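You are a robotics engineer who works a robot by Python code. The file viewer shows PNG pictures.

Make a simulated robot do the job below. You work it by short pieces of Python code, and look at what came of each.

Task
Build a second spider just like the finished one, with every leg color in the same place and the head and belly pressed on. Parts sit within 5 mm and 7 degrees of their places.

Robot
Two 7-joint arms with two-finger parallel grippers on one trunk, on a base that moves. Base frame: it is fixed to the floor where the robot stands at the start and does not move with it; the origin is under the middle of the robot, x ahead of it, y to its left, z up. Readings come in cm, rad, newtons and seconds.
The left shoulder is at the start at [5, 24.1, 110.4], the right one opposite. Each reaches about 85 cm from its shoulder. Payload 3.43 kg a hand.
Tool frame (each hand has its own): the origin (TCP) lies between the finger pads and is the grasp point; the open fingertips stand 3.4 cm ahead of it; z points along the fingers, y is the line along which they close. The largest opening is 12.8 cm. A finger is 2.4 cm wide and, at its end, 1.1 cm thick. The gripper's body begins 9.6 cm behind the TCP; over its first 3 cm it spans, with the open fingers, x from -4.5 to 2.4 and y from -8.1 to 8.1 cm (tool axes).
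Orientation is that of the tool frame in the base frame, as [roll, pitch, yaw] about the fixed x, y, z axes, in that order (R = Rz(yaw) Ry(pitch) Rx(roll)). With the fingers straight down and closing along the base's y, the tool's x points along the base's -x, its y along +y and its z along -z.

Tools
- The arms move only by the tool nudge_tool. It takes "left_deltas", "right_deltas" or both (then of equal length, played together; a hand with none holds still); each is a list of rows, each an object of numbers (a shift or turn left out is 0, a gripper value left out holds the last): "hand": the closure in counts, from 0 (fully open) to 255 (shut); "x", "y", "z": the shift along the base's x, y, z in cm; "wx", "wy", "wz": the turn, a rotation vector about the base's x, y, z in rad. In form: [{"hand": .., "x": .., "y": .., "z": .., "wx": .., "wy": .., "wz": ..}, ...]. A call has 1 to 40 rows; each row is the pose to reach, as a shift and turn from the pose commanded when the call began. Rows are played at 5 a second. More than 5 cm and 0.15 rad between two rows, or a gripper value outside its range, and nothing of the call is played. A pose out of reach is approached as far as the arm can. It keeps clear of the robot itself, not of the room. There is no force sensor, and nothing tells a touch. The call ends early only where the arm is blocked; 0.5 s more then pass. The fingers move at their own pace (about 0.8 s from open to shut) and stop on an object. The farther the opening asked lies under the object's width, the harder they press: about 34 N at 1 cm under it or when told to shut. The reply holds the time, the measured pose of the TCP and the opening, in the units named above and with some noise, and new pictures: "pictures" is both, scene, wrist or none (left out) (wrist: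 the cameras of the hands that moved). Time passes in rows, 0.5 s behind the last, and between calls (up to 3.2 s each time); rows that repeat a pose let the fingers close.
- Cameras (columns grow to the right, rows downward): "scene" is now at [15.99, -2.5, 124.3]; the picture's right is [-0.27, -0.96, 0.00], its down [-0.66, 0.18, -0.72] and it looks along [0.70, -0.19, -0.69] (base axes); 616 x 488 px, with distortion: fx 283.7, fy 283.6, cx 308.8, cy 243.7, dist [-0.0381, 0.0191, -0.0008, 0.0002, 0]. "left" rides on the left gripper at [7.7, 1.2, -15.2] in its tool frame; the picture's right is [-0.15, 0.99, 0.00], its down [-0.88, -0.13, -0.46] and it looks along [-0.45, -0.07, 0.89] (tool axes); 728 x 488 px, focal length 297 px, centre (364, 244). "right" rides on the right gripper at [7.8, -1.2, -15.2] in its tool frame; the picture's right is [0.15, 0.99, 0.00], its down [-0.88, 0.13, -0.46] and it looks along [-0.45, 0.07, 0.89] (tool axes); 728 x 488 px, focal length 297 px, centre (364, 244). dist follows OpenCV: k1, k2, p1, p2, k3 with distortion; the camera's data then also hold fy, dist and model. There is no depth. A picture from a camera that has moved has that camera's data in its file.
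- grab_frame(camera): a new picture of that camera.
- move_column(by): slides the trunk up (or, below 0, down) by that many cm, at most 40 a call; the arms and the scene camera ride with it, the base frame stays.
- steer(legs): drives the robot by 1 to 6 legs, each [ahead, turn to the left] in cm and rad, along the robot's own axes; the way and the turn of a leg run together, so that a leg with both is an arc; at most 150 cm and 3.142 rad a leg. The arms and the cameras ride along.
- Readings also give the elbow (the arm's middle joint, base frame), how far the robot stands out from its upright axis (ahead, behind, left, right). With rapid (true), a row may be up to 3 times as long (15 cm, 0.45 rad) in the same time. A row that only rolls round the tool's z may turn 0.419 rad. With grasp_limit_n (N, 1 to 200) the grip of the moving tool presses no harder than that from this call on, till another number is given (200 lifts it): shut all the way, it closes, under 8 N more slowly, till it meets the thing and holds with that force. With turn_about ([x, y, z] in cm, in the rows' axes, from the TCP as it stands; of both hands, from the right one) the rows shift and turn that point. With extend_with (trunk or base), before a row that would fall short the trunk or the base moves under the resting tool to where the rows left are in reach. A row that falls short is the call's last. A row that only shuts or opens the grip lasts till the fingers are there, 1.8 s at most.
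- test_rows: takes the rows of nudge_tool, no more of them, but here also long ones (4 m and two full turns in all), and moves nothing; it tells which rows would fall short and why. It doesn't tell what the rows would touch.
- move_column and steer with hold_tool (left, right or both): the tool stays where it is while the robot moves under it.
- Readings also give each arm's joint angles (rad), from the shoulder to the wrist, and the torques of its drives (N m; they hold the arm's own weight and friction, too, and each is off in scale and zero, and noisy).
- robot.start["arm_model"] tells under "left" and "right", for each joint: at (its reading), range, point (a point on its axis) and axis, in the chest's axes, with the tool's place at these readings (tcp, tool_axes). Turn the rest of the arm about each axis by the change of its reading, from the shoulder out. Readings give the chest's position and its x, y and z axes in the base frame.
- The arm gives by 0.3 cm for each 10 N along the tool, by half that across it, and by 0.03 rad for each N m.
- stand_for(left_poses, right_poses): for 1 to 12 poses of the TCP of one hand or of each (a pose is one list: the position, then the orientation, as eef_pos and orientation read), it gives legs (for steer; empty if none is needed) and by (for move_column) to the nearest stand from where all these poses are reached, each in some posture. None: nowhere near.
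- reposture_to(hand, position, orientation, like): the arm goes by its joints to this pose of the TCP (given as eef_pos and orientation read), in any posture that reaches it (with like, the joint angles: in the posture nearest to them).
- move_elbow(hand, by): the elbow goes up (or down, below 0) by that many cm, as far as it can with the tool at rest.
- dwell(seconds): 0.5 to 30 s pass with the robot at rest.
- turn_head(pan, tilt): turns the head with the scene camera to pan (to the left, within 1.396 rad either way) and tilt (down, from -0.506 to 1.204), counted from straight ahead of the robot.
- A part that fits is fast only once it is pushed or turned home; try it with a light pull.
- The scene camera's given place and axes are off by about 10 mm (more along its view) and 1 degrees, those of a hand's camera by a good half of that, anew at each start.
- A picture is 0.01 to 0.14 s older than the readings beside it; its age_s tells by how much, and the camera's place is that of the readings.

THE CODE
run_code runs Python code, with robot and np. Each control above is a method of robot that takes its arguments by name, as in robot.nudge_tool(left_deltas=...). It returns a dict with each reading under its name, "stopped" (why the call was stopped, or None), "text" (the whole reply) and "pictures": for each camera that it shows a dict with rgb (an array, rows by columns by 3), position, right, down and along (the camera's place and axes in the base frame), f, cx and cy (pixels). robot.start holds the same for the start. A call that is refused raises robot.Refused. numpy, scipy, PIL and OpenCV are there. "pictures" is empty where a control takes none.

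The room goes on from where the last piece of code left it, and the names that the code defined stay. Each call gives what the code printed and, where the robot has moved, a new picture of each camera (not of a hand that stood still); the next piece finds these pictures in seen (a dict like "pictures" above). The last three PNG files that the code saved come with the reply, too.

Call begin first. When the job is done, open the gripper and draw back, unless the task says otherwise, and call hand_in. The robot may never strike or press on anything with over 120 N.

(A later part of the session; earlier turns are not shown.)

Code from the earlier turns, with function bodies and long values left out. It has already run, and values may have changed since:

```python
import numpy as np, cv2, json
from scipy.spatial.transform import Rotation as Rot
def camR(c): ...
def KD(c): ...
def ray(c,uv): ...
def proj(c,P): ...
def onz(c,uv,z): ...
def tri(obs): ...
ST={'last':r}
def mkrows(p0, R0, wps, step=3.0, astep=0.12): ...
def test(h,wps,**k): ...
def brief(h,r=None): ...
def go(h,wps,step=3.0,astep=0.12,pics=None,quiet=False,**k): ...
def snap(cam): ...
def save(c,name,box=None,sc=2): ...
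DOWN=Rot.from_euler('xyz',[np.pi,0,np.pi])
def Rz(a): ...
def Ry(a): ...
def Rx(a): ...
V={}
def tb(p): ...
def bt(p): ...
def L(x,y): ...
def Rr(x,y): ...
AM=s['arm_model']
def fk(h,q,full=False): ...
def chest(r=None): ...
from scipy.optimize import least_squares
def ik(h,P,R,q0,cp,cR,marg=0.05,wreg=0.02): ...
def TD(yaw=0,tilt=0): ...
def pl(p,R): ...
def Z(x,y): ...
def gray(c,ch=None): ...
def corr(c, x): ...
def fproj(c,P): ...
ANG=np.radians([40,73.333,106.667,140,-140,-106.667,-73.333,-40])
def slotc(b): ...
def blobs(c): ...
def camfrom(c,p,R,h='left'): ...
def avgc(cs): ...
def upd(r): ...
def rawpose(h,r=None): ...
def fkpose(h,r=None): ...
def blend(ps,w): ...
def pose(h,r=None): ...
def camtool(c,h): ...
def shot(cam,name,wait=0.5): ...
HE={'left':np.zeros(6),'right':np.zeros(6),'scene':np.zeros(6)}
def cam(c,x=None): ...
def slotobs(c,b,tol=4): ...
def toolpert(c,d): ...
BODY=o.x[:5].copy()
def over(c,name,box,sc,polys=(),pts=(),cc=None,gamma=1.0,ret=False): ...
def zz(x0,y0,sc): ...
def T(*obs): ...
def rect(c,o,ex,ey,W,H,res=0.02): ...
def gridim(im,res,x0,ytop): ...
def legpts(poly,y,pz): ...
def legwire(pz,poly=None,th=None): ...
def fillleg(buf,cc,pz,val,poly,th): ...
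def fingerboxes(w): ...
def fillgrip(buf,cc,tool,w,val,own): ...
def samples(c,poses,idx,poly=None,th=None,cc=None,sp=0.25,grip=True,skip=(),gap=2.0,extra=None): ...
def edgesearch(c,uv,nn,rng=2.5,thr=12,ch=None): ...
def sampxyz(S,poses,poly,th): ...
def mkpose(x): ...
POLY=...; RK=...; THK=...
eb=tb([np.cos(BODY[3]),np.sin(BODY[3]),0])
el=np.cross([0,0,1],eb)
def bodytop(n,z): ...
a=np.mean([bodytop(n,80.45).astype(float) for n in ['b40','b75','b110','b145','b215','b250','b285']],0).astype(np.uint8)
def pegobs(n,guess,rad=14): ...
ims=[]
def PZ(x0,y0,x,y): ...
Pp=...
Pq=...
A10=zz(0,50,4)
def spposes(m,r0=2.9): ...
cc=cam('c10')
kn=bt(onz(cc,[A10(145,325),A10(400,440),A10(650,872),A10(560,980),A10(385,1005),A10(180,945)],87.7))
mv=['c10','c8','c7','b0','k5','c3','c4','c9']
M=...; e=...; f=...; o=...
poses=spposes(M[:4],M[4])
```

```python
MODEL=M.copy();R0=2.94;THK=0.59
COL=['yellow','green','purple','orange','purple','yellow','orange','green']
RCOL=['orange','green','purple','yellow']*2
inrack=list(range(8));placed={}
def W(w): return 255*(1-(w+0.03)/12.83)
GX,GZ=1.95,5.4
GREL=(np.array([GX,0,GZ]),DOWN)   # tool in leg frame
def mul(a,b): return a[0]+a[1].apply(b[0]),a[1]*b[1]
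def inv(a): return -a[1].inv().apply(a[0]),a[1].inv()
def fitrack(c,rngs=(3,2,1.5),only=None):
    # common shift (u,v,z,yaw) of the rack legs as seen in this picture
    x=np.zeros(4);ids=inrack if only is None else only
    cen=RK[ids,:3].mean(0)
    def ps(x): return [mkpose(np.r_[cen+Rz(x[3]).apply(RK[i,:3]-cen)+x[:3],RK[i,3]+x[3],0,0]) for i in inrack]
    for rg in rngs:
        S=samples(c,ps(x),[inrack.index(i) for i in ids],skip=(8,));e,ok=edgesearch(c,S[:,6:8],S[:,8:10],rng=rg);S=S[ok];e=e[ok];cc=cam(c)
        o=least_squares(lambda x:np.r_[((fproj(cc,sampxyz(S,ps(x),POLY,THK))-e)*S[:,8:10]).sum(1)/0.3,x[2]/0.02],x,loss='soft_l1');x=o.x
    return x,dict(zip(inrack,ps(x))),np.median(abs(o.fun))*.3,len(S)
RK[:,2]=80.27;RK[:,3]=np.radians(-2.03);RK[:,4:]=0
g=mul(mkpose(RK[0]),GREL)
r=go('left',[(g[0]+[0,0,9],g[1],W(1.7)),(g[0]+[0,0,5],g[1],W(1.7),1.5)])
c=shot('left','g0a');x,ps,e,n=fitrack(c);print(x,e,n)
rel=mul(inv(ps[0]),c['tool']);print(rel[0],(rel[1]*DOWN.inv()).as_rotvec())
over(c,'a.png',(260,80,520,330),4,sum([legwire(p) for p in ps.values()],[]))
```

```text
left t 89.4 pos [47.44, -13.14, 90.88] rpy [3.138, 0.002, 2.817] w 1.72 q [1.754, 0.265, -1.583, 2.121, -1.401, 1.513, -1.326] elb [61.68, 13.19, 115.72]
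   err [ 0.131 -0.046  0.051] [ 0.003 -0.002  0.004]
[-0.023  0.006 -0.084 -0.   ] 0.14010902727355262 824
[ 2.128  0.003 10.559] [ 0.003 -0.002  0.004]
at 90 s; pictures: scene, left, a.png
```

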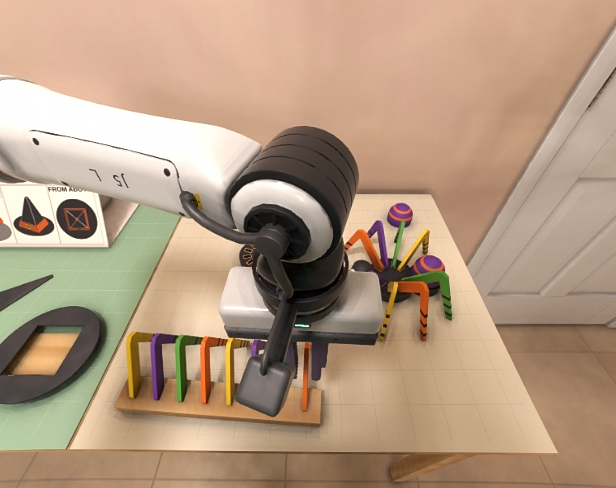

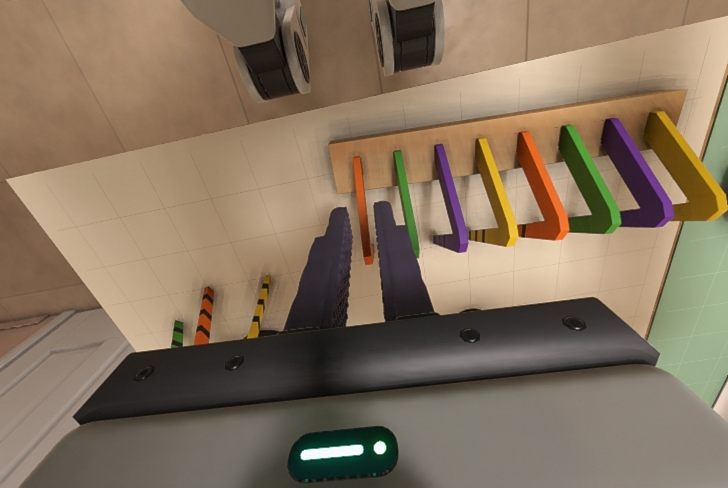

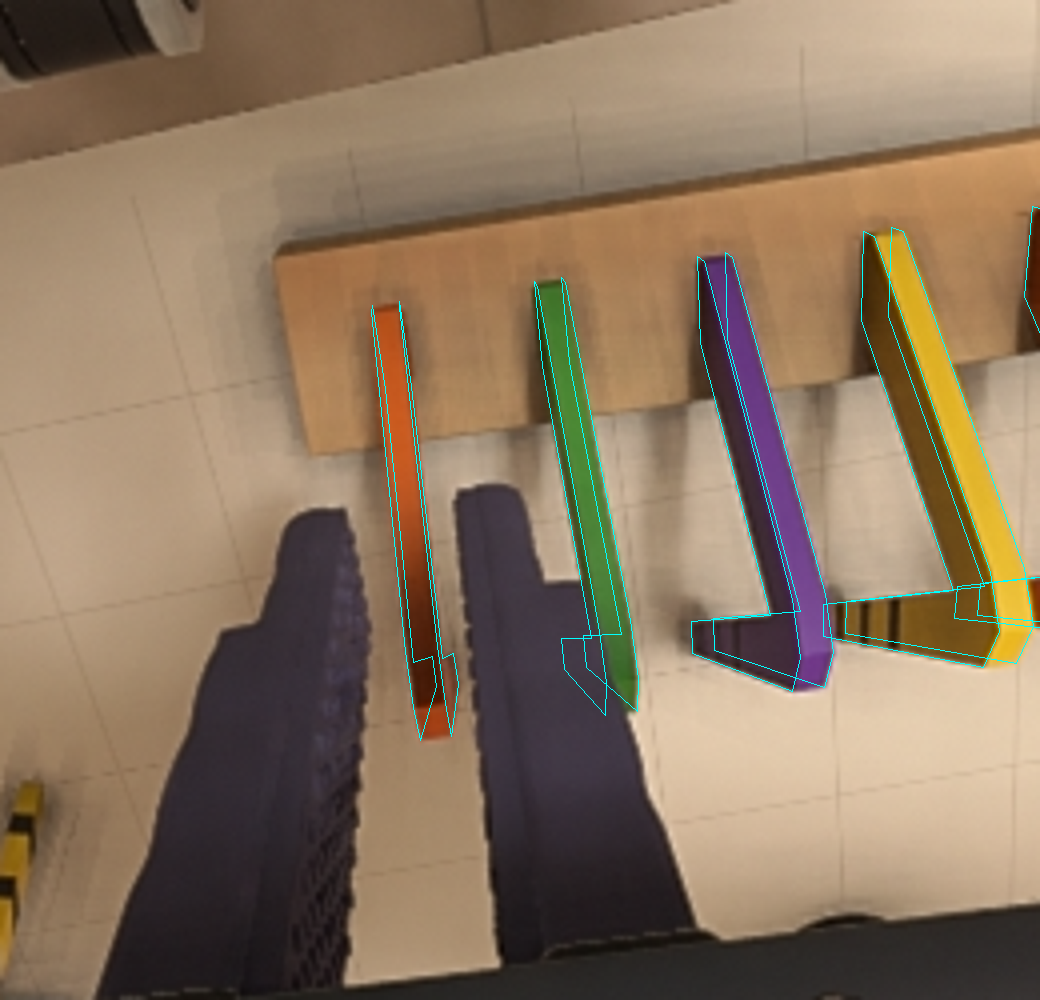

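```python
def delta(h,d=(0,0,0),w=(0,0,0),g=None,step=1.5,hold=0,**k):
    d=np.array(d,float);w=np.array(w,float)
    rows=mkrows(np.zeros(3),Rot.identity(),[(d,Rot.from_rotvec(w),g)],step=step,astep=0.12)
    rows+=[rows[-1]]*hold
    return upd(robot.nudge_tool(**{h+'_deltas':rows},**k))
def toward(h,cur,tgt,**k): return delta(h,tgt[0]-cur[0],(tgt[1]*cur[1].inv()).as_rotvec(),**k)
def relrep(lp,c,ref=None):
    ref=ref or GREL
    rel=mul(inv(lp),c['tool']);return rel[0]-ref[0],np.degrees((rel[1]*ref[1].inv()).as_rotvec())
toward('left',c['tool'],mul(ps[0],GREL),step=1.0)
c=shot('left','g0b');x,ps,e,n=fitrack(c);print(x,e,n,relrep(ps[0],c))
over(c,'a.png',(260,80,520,330),4,sum([legwire(p) for p in ps.values()],[]))
wr=[(tb([50,-26,102]),TD(np.radians(45),-0.4),None),(tb([50,-17,93]),TD(np.radians(90),-0.9),None)]
print(test('right',wr))
```

```text
[-0.03   0.044 -0.08   0.001] 0.14662653477628773 927 (array([ 0.098, -0.05 , -0.173]), array([-0.07 , -0.015, -0.115]))
right hand would fall short: row 9, 10, 11, 12, 13 (row 9: joint 4, 6, 7 at its end (1 is at the shoulder); short by 1.6 cm and 0.122 rad; another posture of the arm reaches the last pose; with extend_with the robot looks for a place from which the rows are in reach)
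at 92 s; pictures: scene, left, a.png
```

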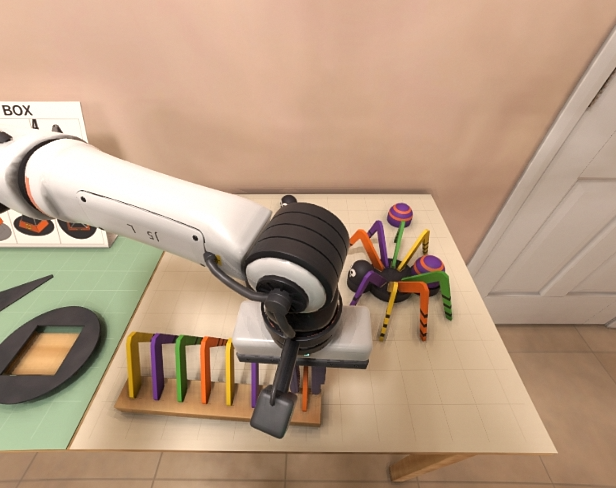

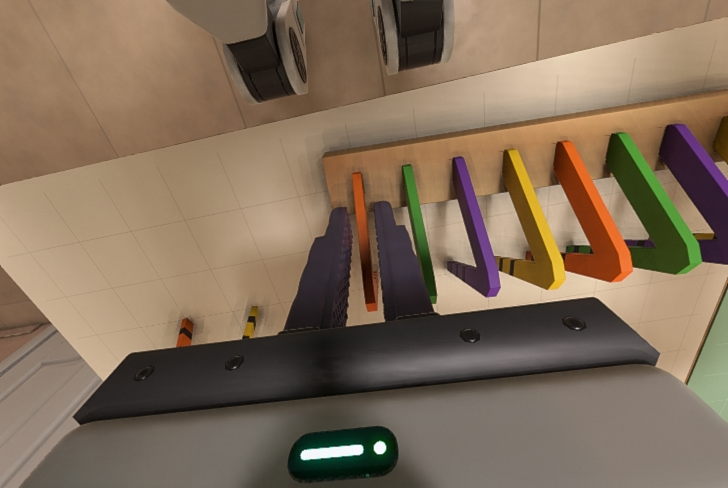

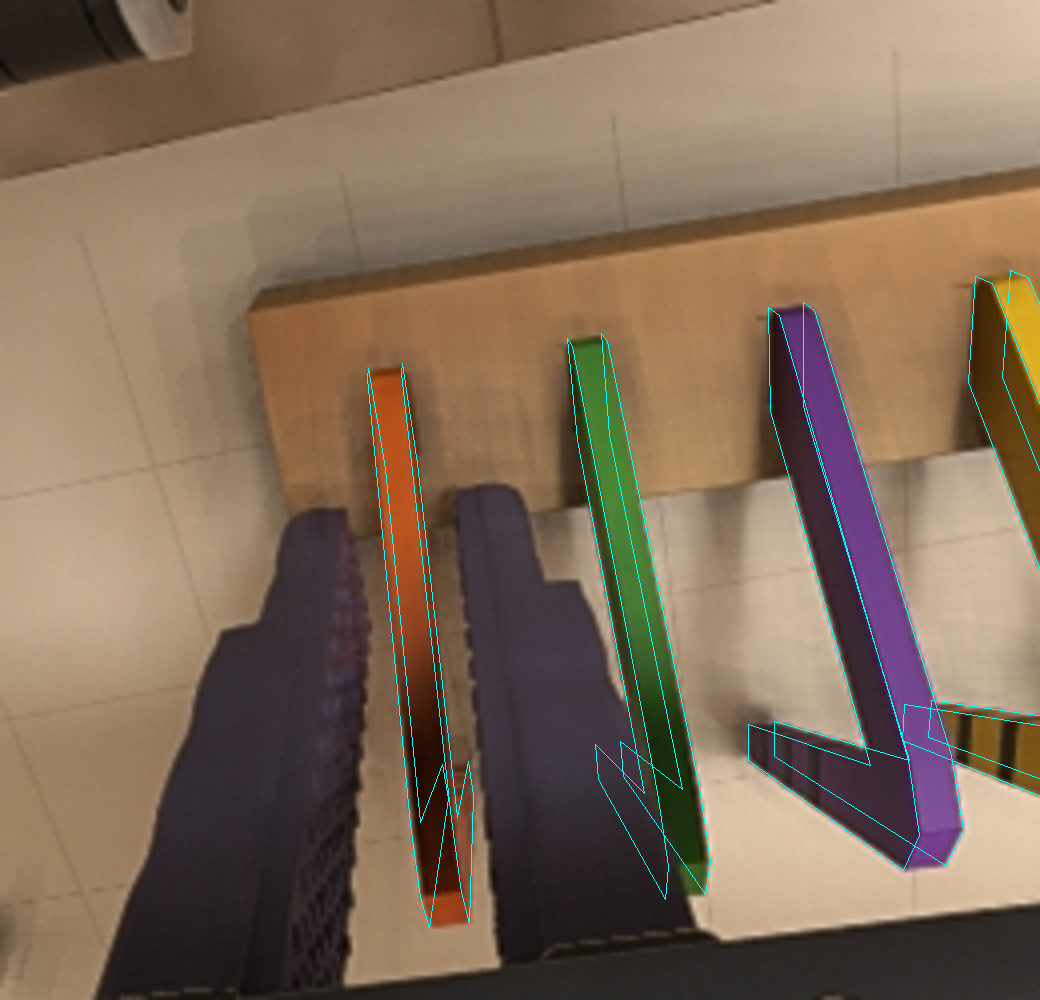

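```python
toward('left',c['tool'],mul(ps[0],GREL),step=1.0)
c=shot('left','g0c');x,ps,e,n=fitrack(c);print(x,e,n,relrep(ps[0],c))
print(ST['last']['left_joint torques'])
r=delta('left',g=255,hold=2)
c=shot('left','g0d');x,ps,e,n=fitrack(c,only=inrack[1:]);print(x,e,n,relrep(ps[0],c));brief('left');print(ST['last']['left_joint torques'])
over(c,'a.png',(290,130,460,330),5,sum([legwire(p) for p in ps.values()],[]),gamma=.7)
```

```text
[-0.081  0.004 -0.08   0.001] 0.1460756787497578 923 (array([-0.062,  0.04 , -0.003]), array([-0.087, -0.01 , -0.131]))
[7.74, 0.48, 5.28, -0.79, -0.13, -0.04, 0.01]
[-0.108 -0.003 -0.066 -0.001] 0.14319629280609175 859 (array([-0.023,  0.041, -0.033]), array([-0.097,  0.05 , -0.021]))
left t 94.8 pos [47.08, -13.03, 85.75] rpy [-3.139, 0.0, 2.811] w 0.46 q [1.662, 0.26, -1.688, 2.14, -1.546, 1.443, -1.307] elb [61.97, 12.71, 112.88]
[7.84, 0.41, 5.17, -0.55, -0.09, 0.13, 0.03]
at 95 s; pictures: scene, left, a.png
```

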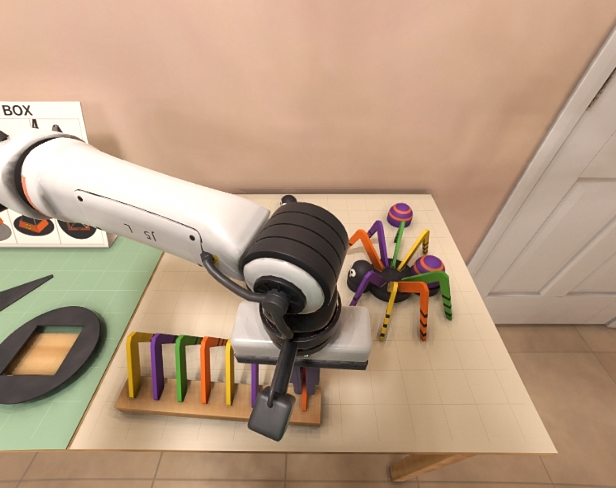

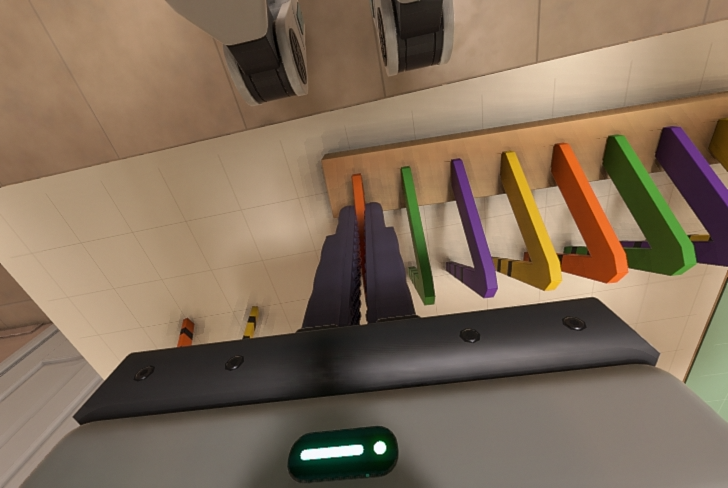

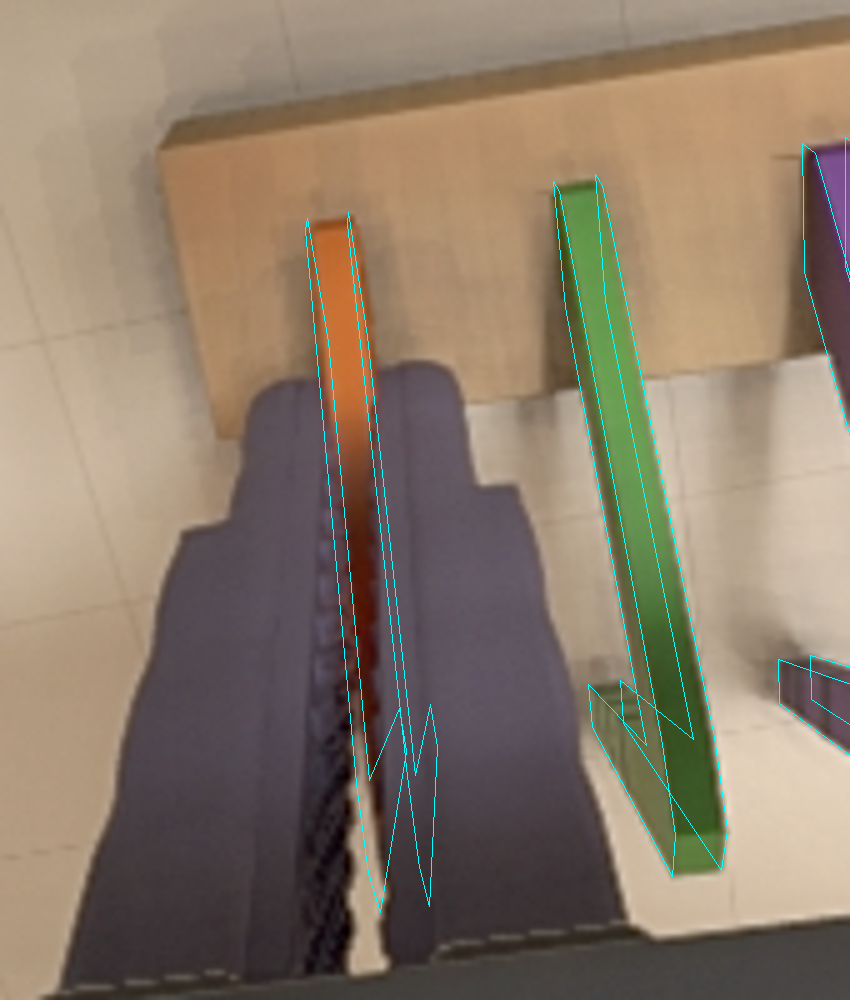

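```python
LEGT=mul(inv(c['tool']),ps[0])  # leg in tool frame
r=delta('left',(0,0,3),step=0.5)
c=shot('left','g0e');inrack.remove(0);x,ps,e,n=fitrack(c);print(x,e,n);brief('left');print(ST['last']['left_joint torques'])
over(c,'a.png',(290,110,460,330),5,sum([legwire(p) for p in ps.values()],[])+legwire(mul(c['tool'],LEGT)),gamma=.7)
over(c,'b.png',(330,130,400,330),5,gamma=.7)
```

```text
[0.027 0.021 0.059 0.   ] 0.14874247285849368 835
left t 96.9 pos [47.3, -12.98, 88.66] rpy [-3.139, 0.002, 2.811] w 0.46 q [1.737, 0.265, -1.628, 2.136, -1.445, 1.473, -1.319] elb [61.8, 13.35, 114.61]
[7.45, -0.07, 5.21, -1.35, -0.15, -0.05, 0.06]
at 97 s; pictures: scene, left, a.png, b.png
```

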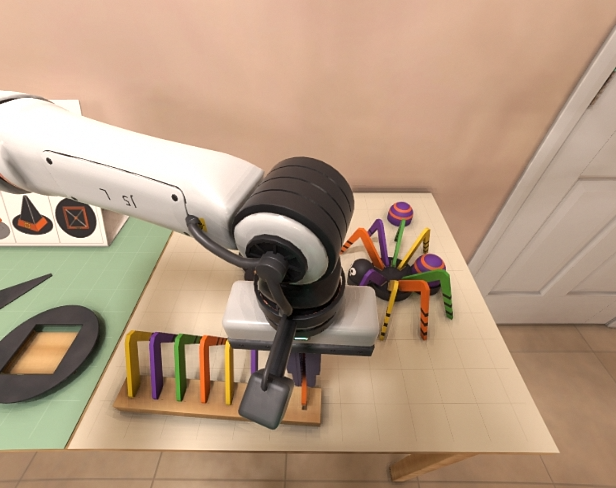

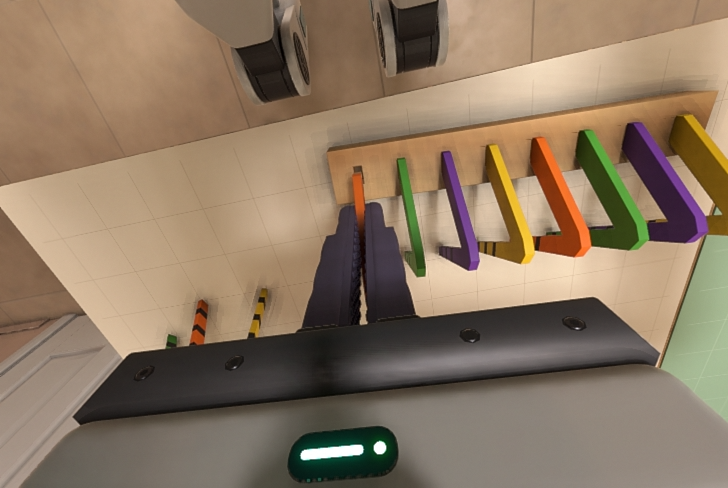

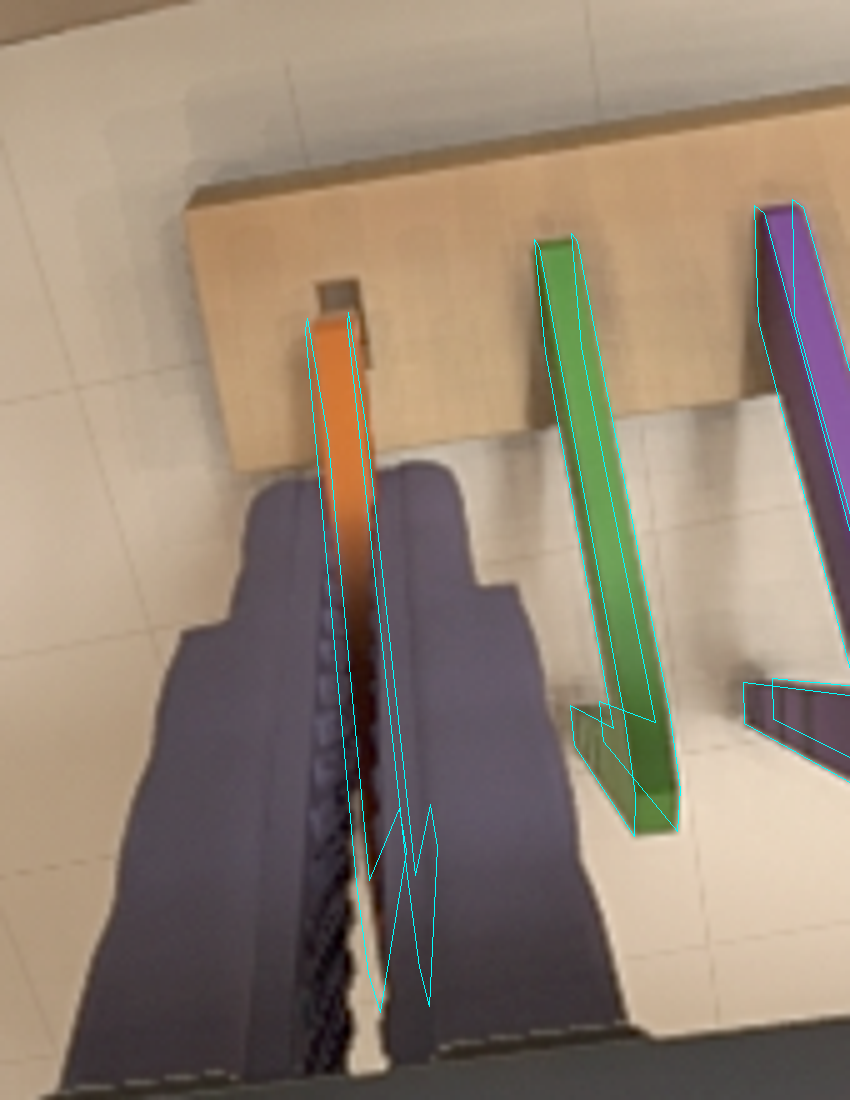

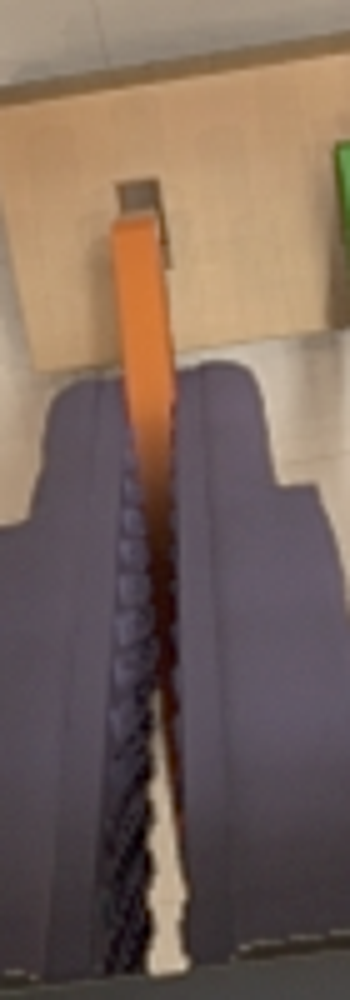

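```python
r=delta('left',(0,0,10),step=2.5)
brief('left')
for p,a,t in [([65,-16,98],70,-1.0),([65,-16,98],60,-1.0),([66,-16,98],75,-0.9)]:
    wr=[(tb([60,-28,106]),TD(np.radians(a/2),t/2),None),(tb(p),TD(np.radians(a),t),None)]
    print(test('right',wr))
    q,e=ik('right',tb(p),TD(np.radians(a),t),np.array(ST['last']['right_joint angles']),*chest());print(q,e)
    q,e=ik('right',tb(p),TD(np.radians(a),t),np.array([1.5,1,1.5,2,1.5,1,0]),*chest());print(q,e)
```

```text
left t 98.1 pos [47.08, -13.13, 98.83] rpy [-3.139, 0.0, 2.811] w 0.46 q [1.887, 0.269, -1.417, 2.047, -1.192, 1.634, -1.367] elb [60.74, 13.77, 119.67]
right hand would fall short: row 7, 8, 9, 10, 11, 12 (row 7: joint 7 at its end (1 is at the shoulder); short by 0.4 cm and 0.017 rad; another posture of the arm reaches the last pose; with extend_with the robot looks for a place from which the rows are in reach)
[-0.444  2.473  0.023  2.082 -2.412 -0.614 -2.159] 0.0001275389827510461
[ 2.401 -0.314  2.516  2.082  1.611  1.603  0.541] 4.2575185217993854e-05
right hand would fall short: row 8, 9, 10 (row 8: joint 1, 7 at its end (1 is at the shoulder); short by 2.0 cm and 0.105 rad; another posture of the arm reaches the last pose; with extend_with the robot looks for a place from which the rows are in reach)
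[-0.373  2.421  0.02   2.215 -2.229 -0.395 -2.248] 0.0001522230301247145
[ 2.432 -0.351  2.516  2.199  1.737  1.566  0.566] 0.5886562540401314
right hand would fall short: row 7, 8, 9, 10, 11, 12 (row 7: joint 1, 7 at its end (1 is at the shoulder); short by 0.8 cm and 0.052 rad; another posture of the arm reaches the last pose; with extend_with the robot looks for a place from which the rows are in reach)
[-0.487  2.516  0.102  1.972 -2.645 -0.675 -1.935] 0.00013876337584949844
[ 2.405 -0.336  2.516  1.972  1.512  1.566  0.614] 4.0284369764058e-05
at 98 s; pictures: scene, left
```

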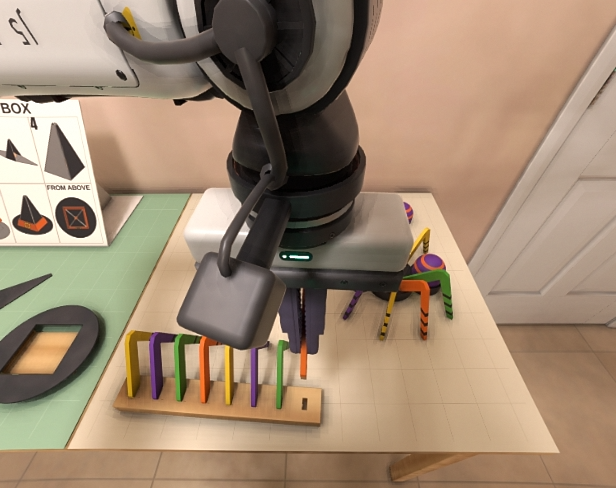

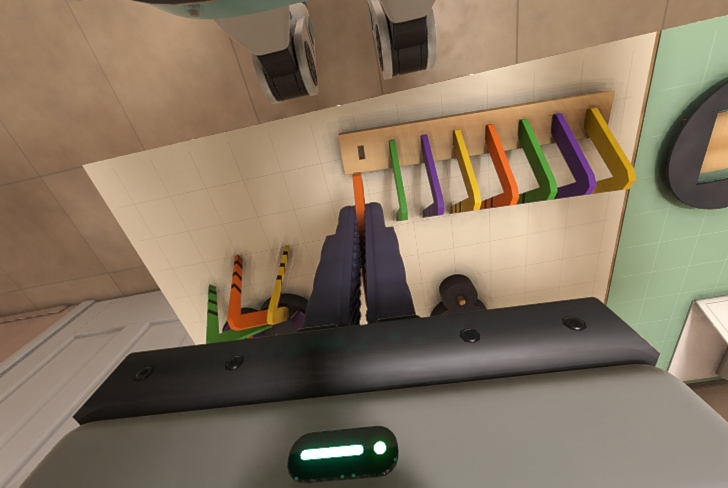

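```python
def iks(h,P,R,n=30,seed=0):
    rg=np.array(AM[h]['range']);rs=np.random.RandomState(seed);cp,cR=chest();out=[]
    for i in range(n):
        q,e=ik(h,P,R,rg[:,0]+(rg[:,1]-rg[:,0])*(.15+.7*rs.rand(7)),cp,cR)
        if e<0.05:
            pts=fk(h,q,True)[2];out.append((np.min(np.minimum(q-rg[:,0],rg[:,1]-q)),q,bt(cp+cR@pts[3]),bt(cp+cR@pts[5])))
    out.sort(key=lambda o:-o[0]);return out
for o_ in iks('right',tb([65,-16,98]),TD(np.radians(70),-1.0),40)[:14]: print(round(o_[0],2),o_[1].round(2),o_[2].round(0),o_[3].round(0))
brief('right');print(bt(ST['last']['right_elbow']))
```

```text
0.43 [ 0.66  1.12 -0.46  2.08  1.85 -1.07 -0.54] [ 36. -52. 100.] [ 58. -35. 111.]
0.43 [ 0.63  1.09 -0.41  2.08  1.83 -1.1  -0.53] [ 36. -51.  99.] [ 58. -35. 111.]
0.43 [ 0.59  1.04 -0.34  2.08  1.79 -1.15 -0.51] [ 36. -50.  98.] [ 58. -35. 111.]
0.43 [ 0.5   0.82 -0.13  2.08  1.65 -1.39 -0.48] [ 38. -47.  92.] [ 58. -35. 111.]
0.43 [ 0.49  0.77 -0.09  2.08  1.62 -1.44 -0.47] [ 38. -45.  91.] [ 58. -35. 111.]
0.43 [ 0.49  0.76 -0.09  2.08  1.62 -1.44 -0.47] [ 38. -45.  91.] [ 58. -35. 111.]
0.43 [ 0.49  0.72 -0.06  2.08  1.6  -1.49 -0.47] [ 38. -44.  90.] [ 58. -35. 111.]
0.43 [ 1.35  1.32 -1.3   2.08 -1.02  0.78  2.45] [ 35. -54. 109.] [ 58. -35. 111.]
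0.43 [ 1.41  1.33 -1.37  2.08 -1.    0.77  2.44] [ 35. -54. 109.] [ 58. -35. 111.]
0.43 [ 1.4   1.33 -1.36  2.08 -1.01  0.77  2.44] [ 35. -54. 109.] [ 58. -35. 111.]
0.43 [ 1.66  1.33 -1.65  2.08 -0.93  0.72  2.39] [ 35. -54. 111.] [ 58. -35. 111.]
0.43 [ 1.47  1.33 -1.44  2.08 -0.99  0.76  2.42] [ 35. -54. 109.] [ 58. -35. 111.]
0.43 [ 1.24  1.31 -1.17  2.08 -1.05  0.81  2.47] [ 35. -54. 108.] [ 58. -35. 111.]
0.43 [ 1.25  1.32 -1.18  2.08 -1.05  0.81  2.47] [ 35. -54. 108.] [ 58. -35. 111.]
right t 98.1 pos [33.7, -47.67, 109.97] rpy [3.141, 0.001, 2.847] w 12.82 q [0.108, 1.838, 0.651, 2.121, -0.885, 2.014, -2.346] elb [9.32, -58.79, 119.24]
[ 25.903 -53.593 119.24 ]
at 98 s; pictures: none, as the robot has not moved
```

```python
r=go('left',[(tb([68,11,100]),TD(np.radians(-10)),None)])
Ro=TD(np.radians(70),-1.0)
q,e=ik('right',tb([60,-28,106]),Ro,np.array([1.5,1.33,-1.5,2.08,-1,.77,2.42]),*chest());print(q,e)
p_=pl(tb([60,-28,106]),Ro)
try:
    r=upd(robot.reposture_to(hand='right',position=p_[:3],orientation=p_[3:],like=[float(a) for a in q]));brief('right')
except robot.Refused as e: print(e)
print(test('right',[(tb([65,-16,98]),Ro,None)]))
```

```text
left t 100.2 pos [68.03, -8.94, 99.62] rpy [-3.14, -0.008, 2.676] w 0.46 q [1.799, 0.471, -1.478, 1.555, -1.361, 1.772, -2.203] elb [61.63, 19.74, 117.02]
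   err [-0.255  0.184 -0.351] [0.003 0.007 0.001]
[ 1.648  1.636 -1.363  1.984 -0.695  1.167  2.226] 1.6625051730595577e-05
right t 105.9 pos [49.38, -44.26, 106.08] rpy [3.14, 1.0, -2.219] w 12.82 q [1.131, 1.646, -0.84, 1.977, -0.66, 1.161, 2.224] elb [8.32, -59.7, 110.96]
every row is in reach
at 106 s; pictures: scene, right, left
```

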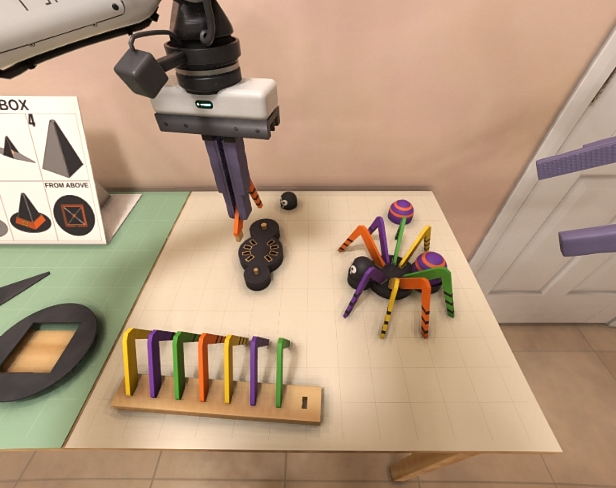

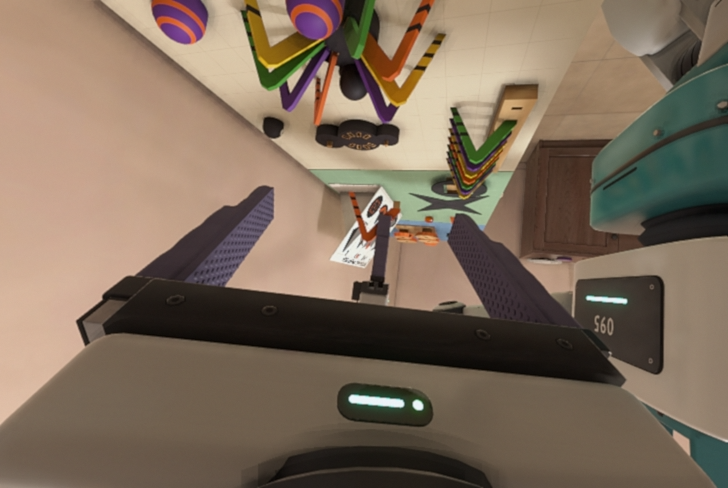

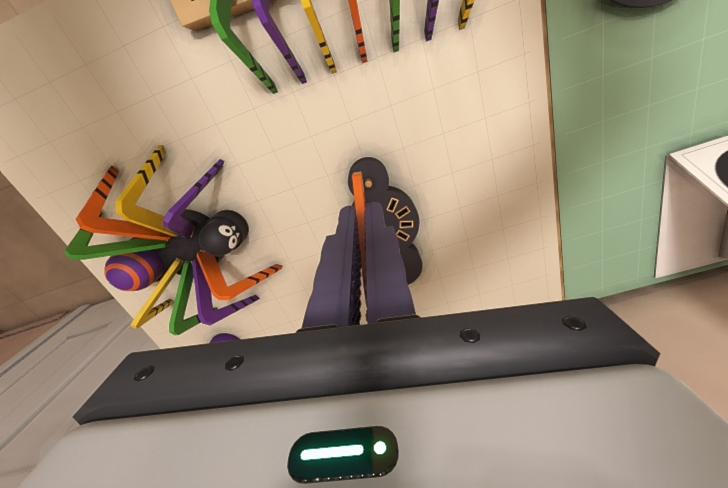

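```python
r=go('right',[(tb([65,-16,98]),Ro,None)])
r=go('left',[(tb([66,-1,100]),TD(np.radians(-15)),None)])
cr=shot('right','o1',1.0);cl=shot('left','o1l',0);cs=shot('scene','o1s',0)
over(cr,'a.png',(270,100,470,290),6,legwire(mul(cl['tool'],LEGT)),gamma=.7)
```

```text
right t 107.5 pos [57.64, -34.38, 97.98] rpy [3.14, 0.999, -2.205] w 12.82 q [1.061, 1.281, -0.944, 2.068, -1.094, 0.89, 2.505] elb [18.3, -61.25, 105.29]
   err [ 0.032 -0.167 -0.019] [0.001 0.003 0.008]
left t 109.0 pos [62.94, -20.01, 100.09] rpy [3.139, 0.001, 2.59] w 0.46 q [1.838, 0.134, -1.47, 1.37, -1.339, 1.756, -2.135] elb [60.28, 9.32, 117.93]
   err [0.022 0.039 0.085] [ 0.002 -0.004  0.001]
at 110 s; pictures: scene, right, left, a.png
```

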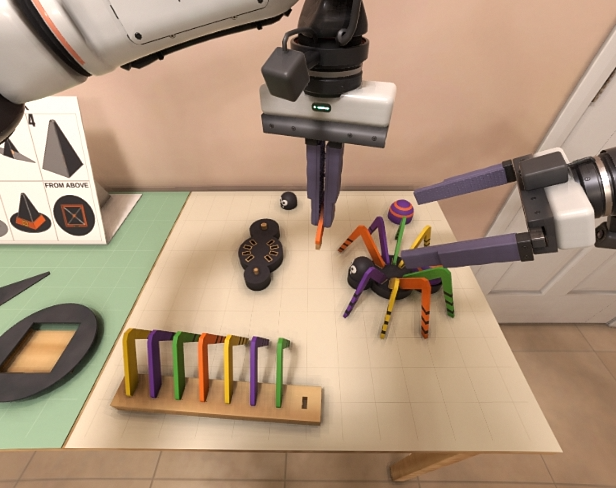

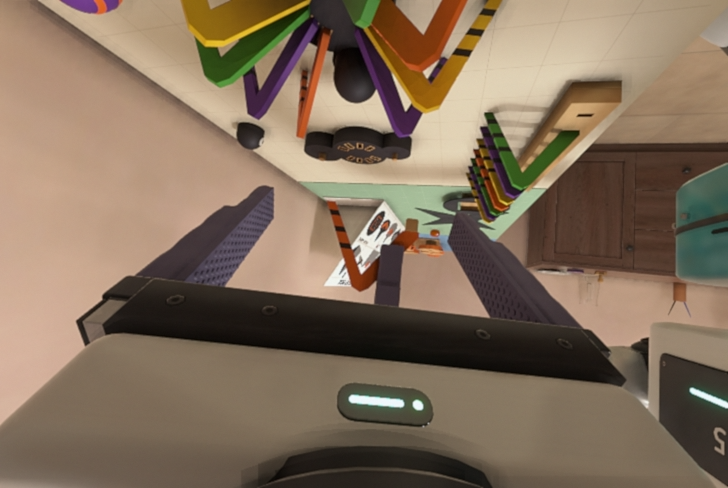

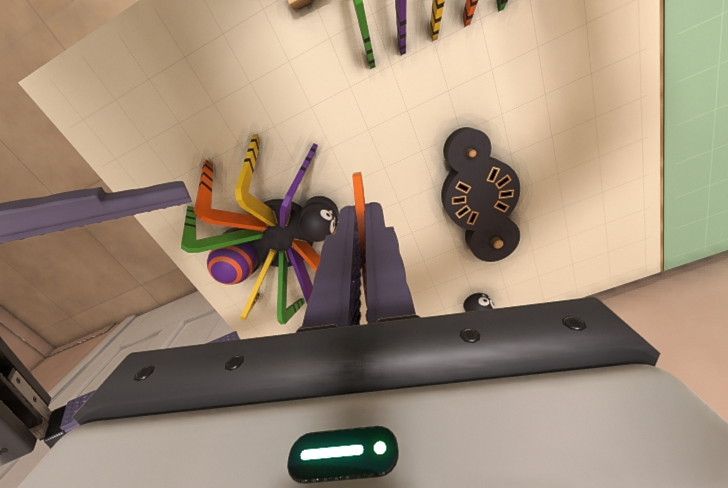

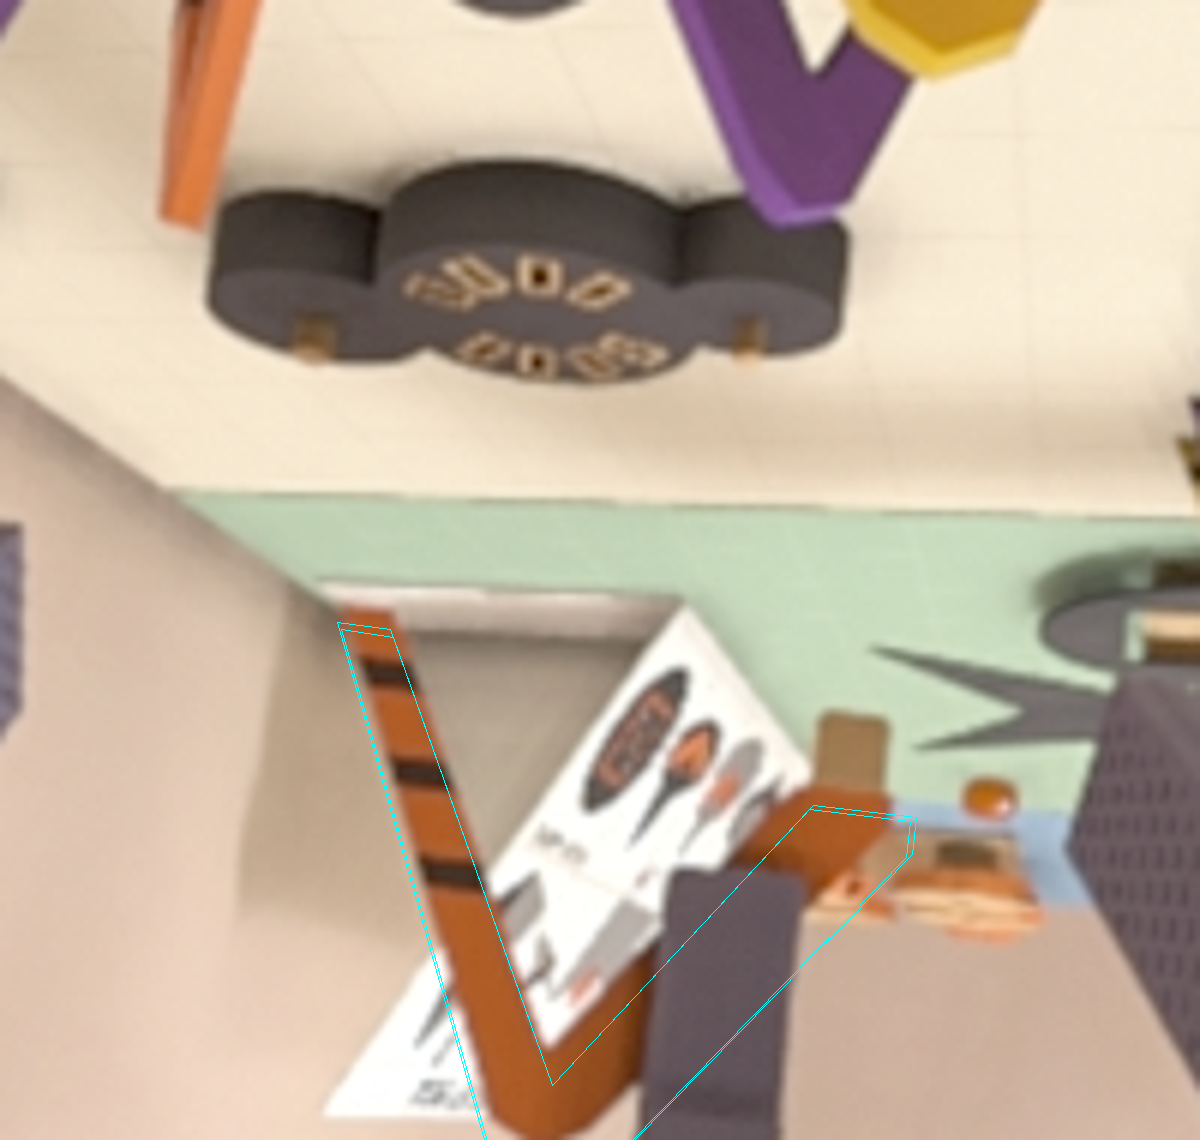

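```python
def known(): return spposes(MODEL[:4],MODEL[4])+[mkpose(RK[i]) for i in inrack]
def fitcam(c,x0,rngs=(6,5,4,3,2,1.5),poses=None,extra=None,prior=(0.01,0.5)):
    x=np.array(x0,float)[:6];poses=poses or known()
    for rg in rngs:
        S=samples(c,poses,range(len(poses)),cc=cam(c,x),skip=(8,0),extra=extra);e,ok=edgesearch(c,S[:,6:8],S[:,8:10],rng=rg);S=S[ok];e=e[ok];P=sampxyz(S,poses,POLY,THK)
        o=least_squares(lambda y:np.r_[((fproj(cam(c,y),P)-e)*S[:,8:10]).sum(1)/0.5,(y[:3]-x0[:3])/prior[0]*3,(y[3:]-x0[3:6])/prior[1]*3],x,loss='cauchy');x=o.x
    return x,np.median(abs(o.fun))*.5,len(S)
xr,e,n=fitcam(cr,np.zeros(6));print(xr,e,n)
xs,e,n=fitcam(cs,np.zeros(6),prior=(0.02,1.2));print(xs,e,n)
HE['right']=xr;HE['scene']=xs
wires=sum([legwire(p) for p in known()],[])+legwire(mul(cl['tool'],LEGT))
over(cr,'a.png',(170,0,640,300),3,wires,pts=slotc(BODY),gamma=.7)
over(cs,'b.png',(100,180,480,430),3.6,wires,pts=slotc(BODY),gamma=.7)
```

```text
[-0.046 -0.001 -0.001  0.126 -0.776 -1.253] 0.4589218541724366 704
[ 0.039  0.008  0.009 -0.828  2.012  0.172] 0.5890019429085674 618
at 110 s; pictures: a.png, b.png
```

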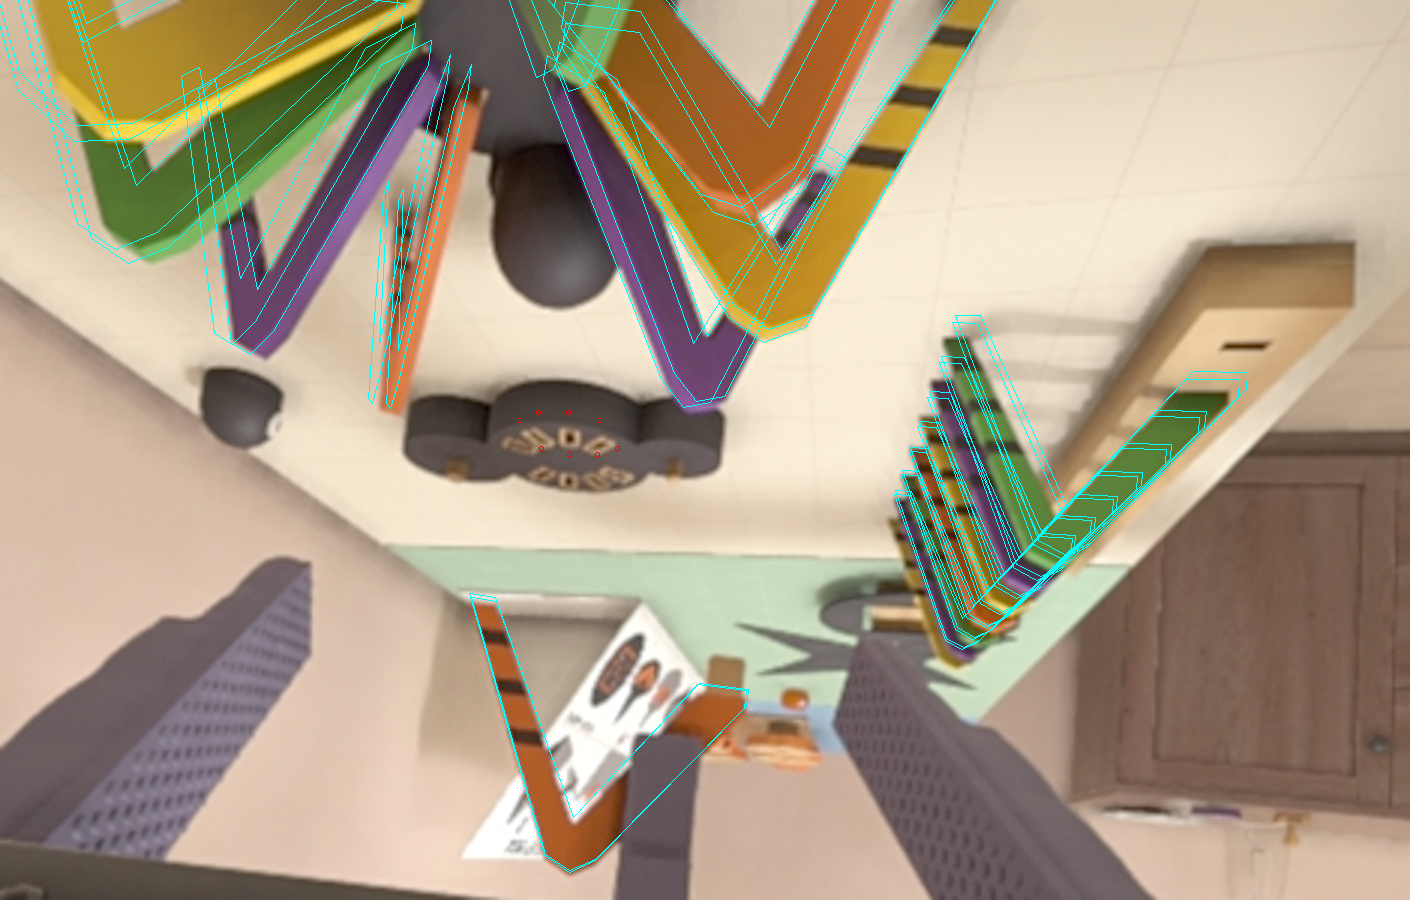

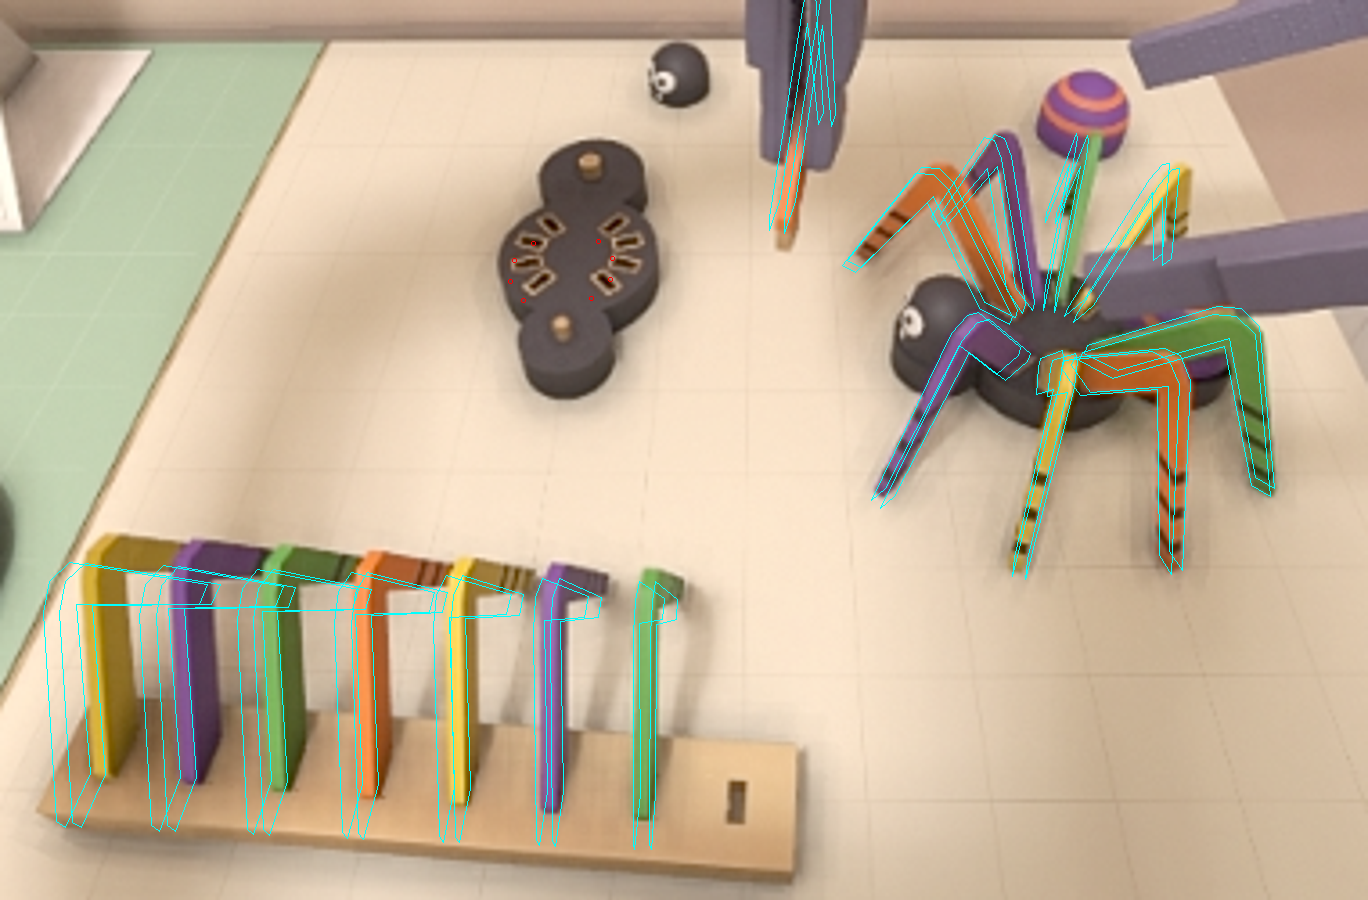

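```python
mp=spposes(MODEL[:4],MODEL[4])
def lp(pz,x,z): return pz[0]+pz[1].apply([x,0,z])
knee=lambda pz:lp(pz,*POLY[3]);foot=lambda pz:lp(pz,9.4,-2.3)
Ar=zz(170,0,3);As=zz(100,180,3.6)
PR=[(tb(Pq),Ar(457,474)),(tb(Pp),Ar(674,470)),(tb([44.82,-.92,80.27]),Ar(1354,305)),(tb([49.1,-1.1,80.27]),Ar(1200,305)),(knee(mp[4]),Ar(695,410)),(knee(mp[5]),Ar(768,335)),(knee(mp[2]),Ar(258,352)),(knee(mp[3]),Ar(392,412)),(knee(mp[1]),Ar(148,255)),(knee(mp[0]),Ar(145,130)),(knee(mkpose(RK[7])),Ar(957,667))]
PS=[(tb(Pq),As(589,161)),(tb(Pp),As(561,322)),(tb([44.82,-.92,80.27]),As(795,845)),(tb([45.79,28.07,80.27]),As(38,808)),(tb([49.1,-1.1,80.27]),As(797,747)),(foot(mp[3]),As(858,263)),(foot(mp[4]),As(881,496)),(foot(mp[5]),As(1019,570)),(foot(mp[6]),As(1173,568)),(foot(mp[7]),As(1264,493))]
for c_,PP,h in[(cr,PR,'right'),(cs,PS,'scene')]:
    P=np.array([p[0] for p in PP]);U=np.array([p[1] for p in PP])
    o=least_squares(lambda x:(fproj(cam(c_,x),P)-U).ravel(),np.zeros(6),loss='soft_l1');print(o.x,o.fun)
    x,e,n=fitcam(c_,o.x,rngs=(2.5,2,1.5,1.5));print(x,e,n);HE[h]=x
over(cr,'a.png',(170,0,640,300),3,wires,pts=slotc(BODY),gamma=.7)
over(cs,'b.png',(100,180,480,430),3.6,wires,pts=slotc(BODY),gamma=.7)
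```

```text
[-0.006  0.008 -0.001 -0.329  0.532 -1.694] [  0.138  -0.119   0.105   1.522  -1.494   0.211   1.757   0.585  -0.213  -1.208   0.477  -0.353   0.486   0.035   0.298  -0.518   0.389   0.407 -10.588
   0.24   -0.219  -0.717]
[ 0.007  0.008 -0.001 -0.242  0.787 -1.578] 0.3745776983992353 1089
[ 0.009 -0.015 -0.02  -0.391  0.753 -1.039] [ 0.969  0.891  0.964  0.7   -0.448  6.426 -0.617  0.154  0.306 -0.212  1.705 -0.969  1.206 -1.091 -0.542 -1.163 -1.933 -0.475 -0.464  0.214]
[ 0.002 -0.019 -0.013 -0.053  0.604 -0.745] 0.1612392802949913 844
at 110 s; pictures: a.png, b.png
```

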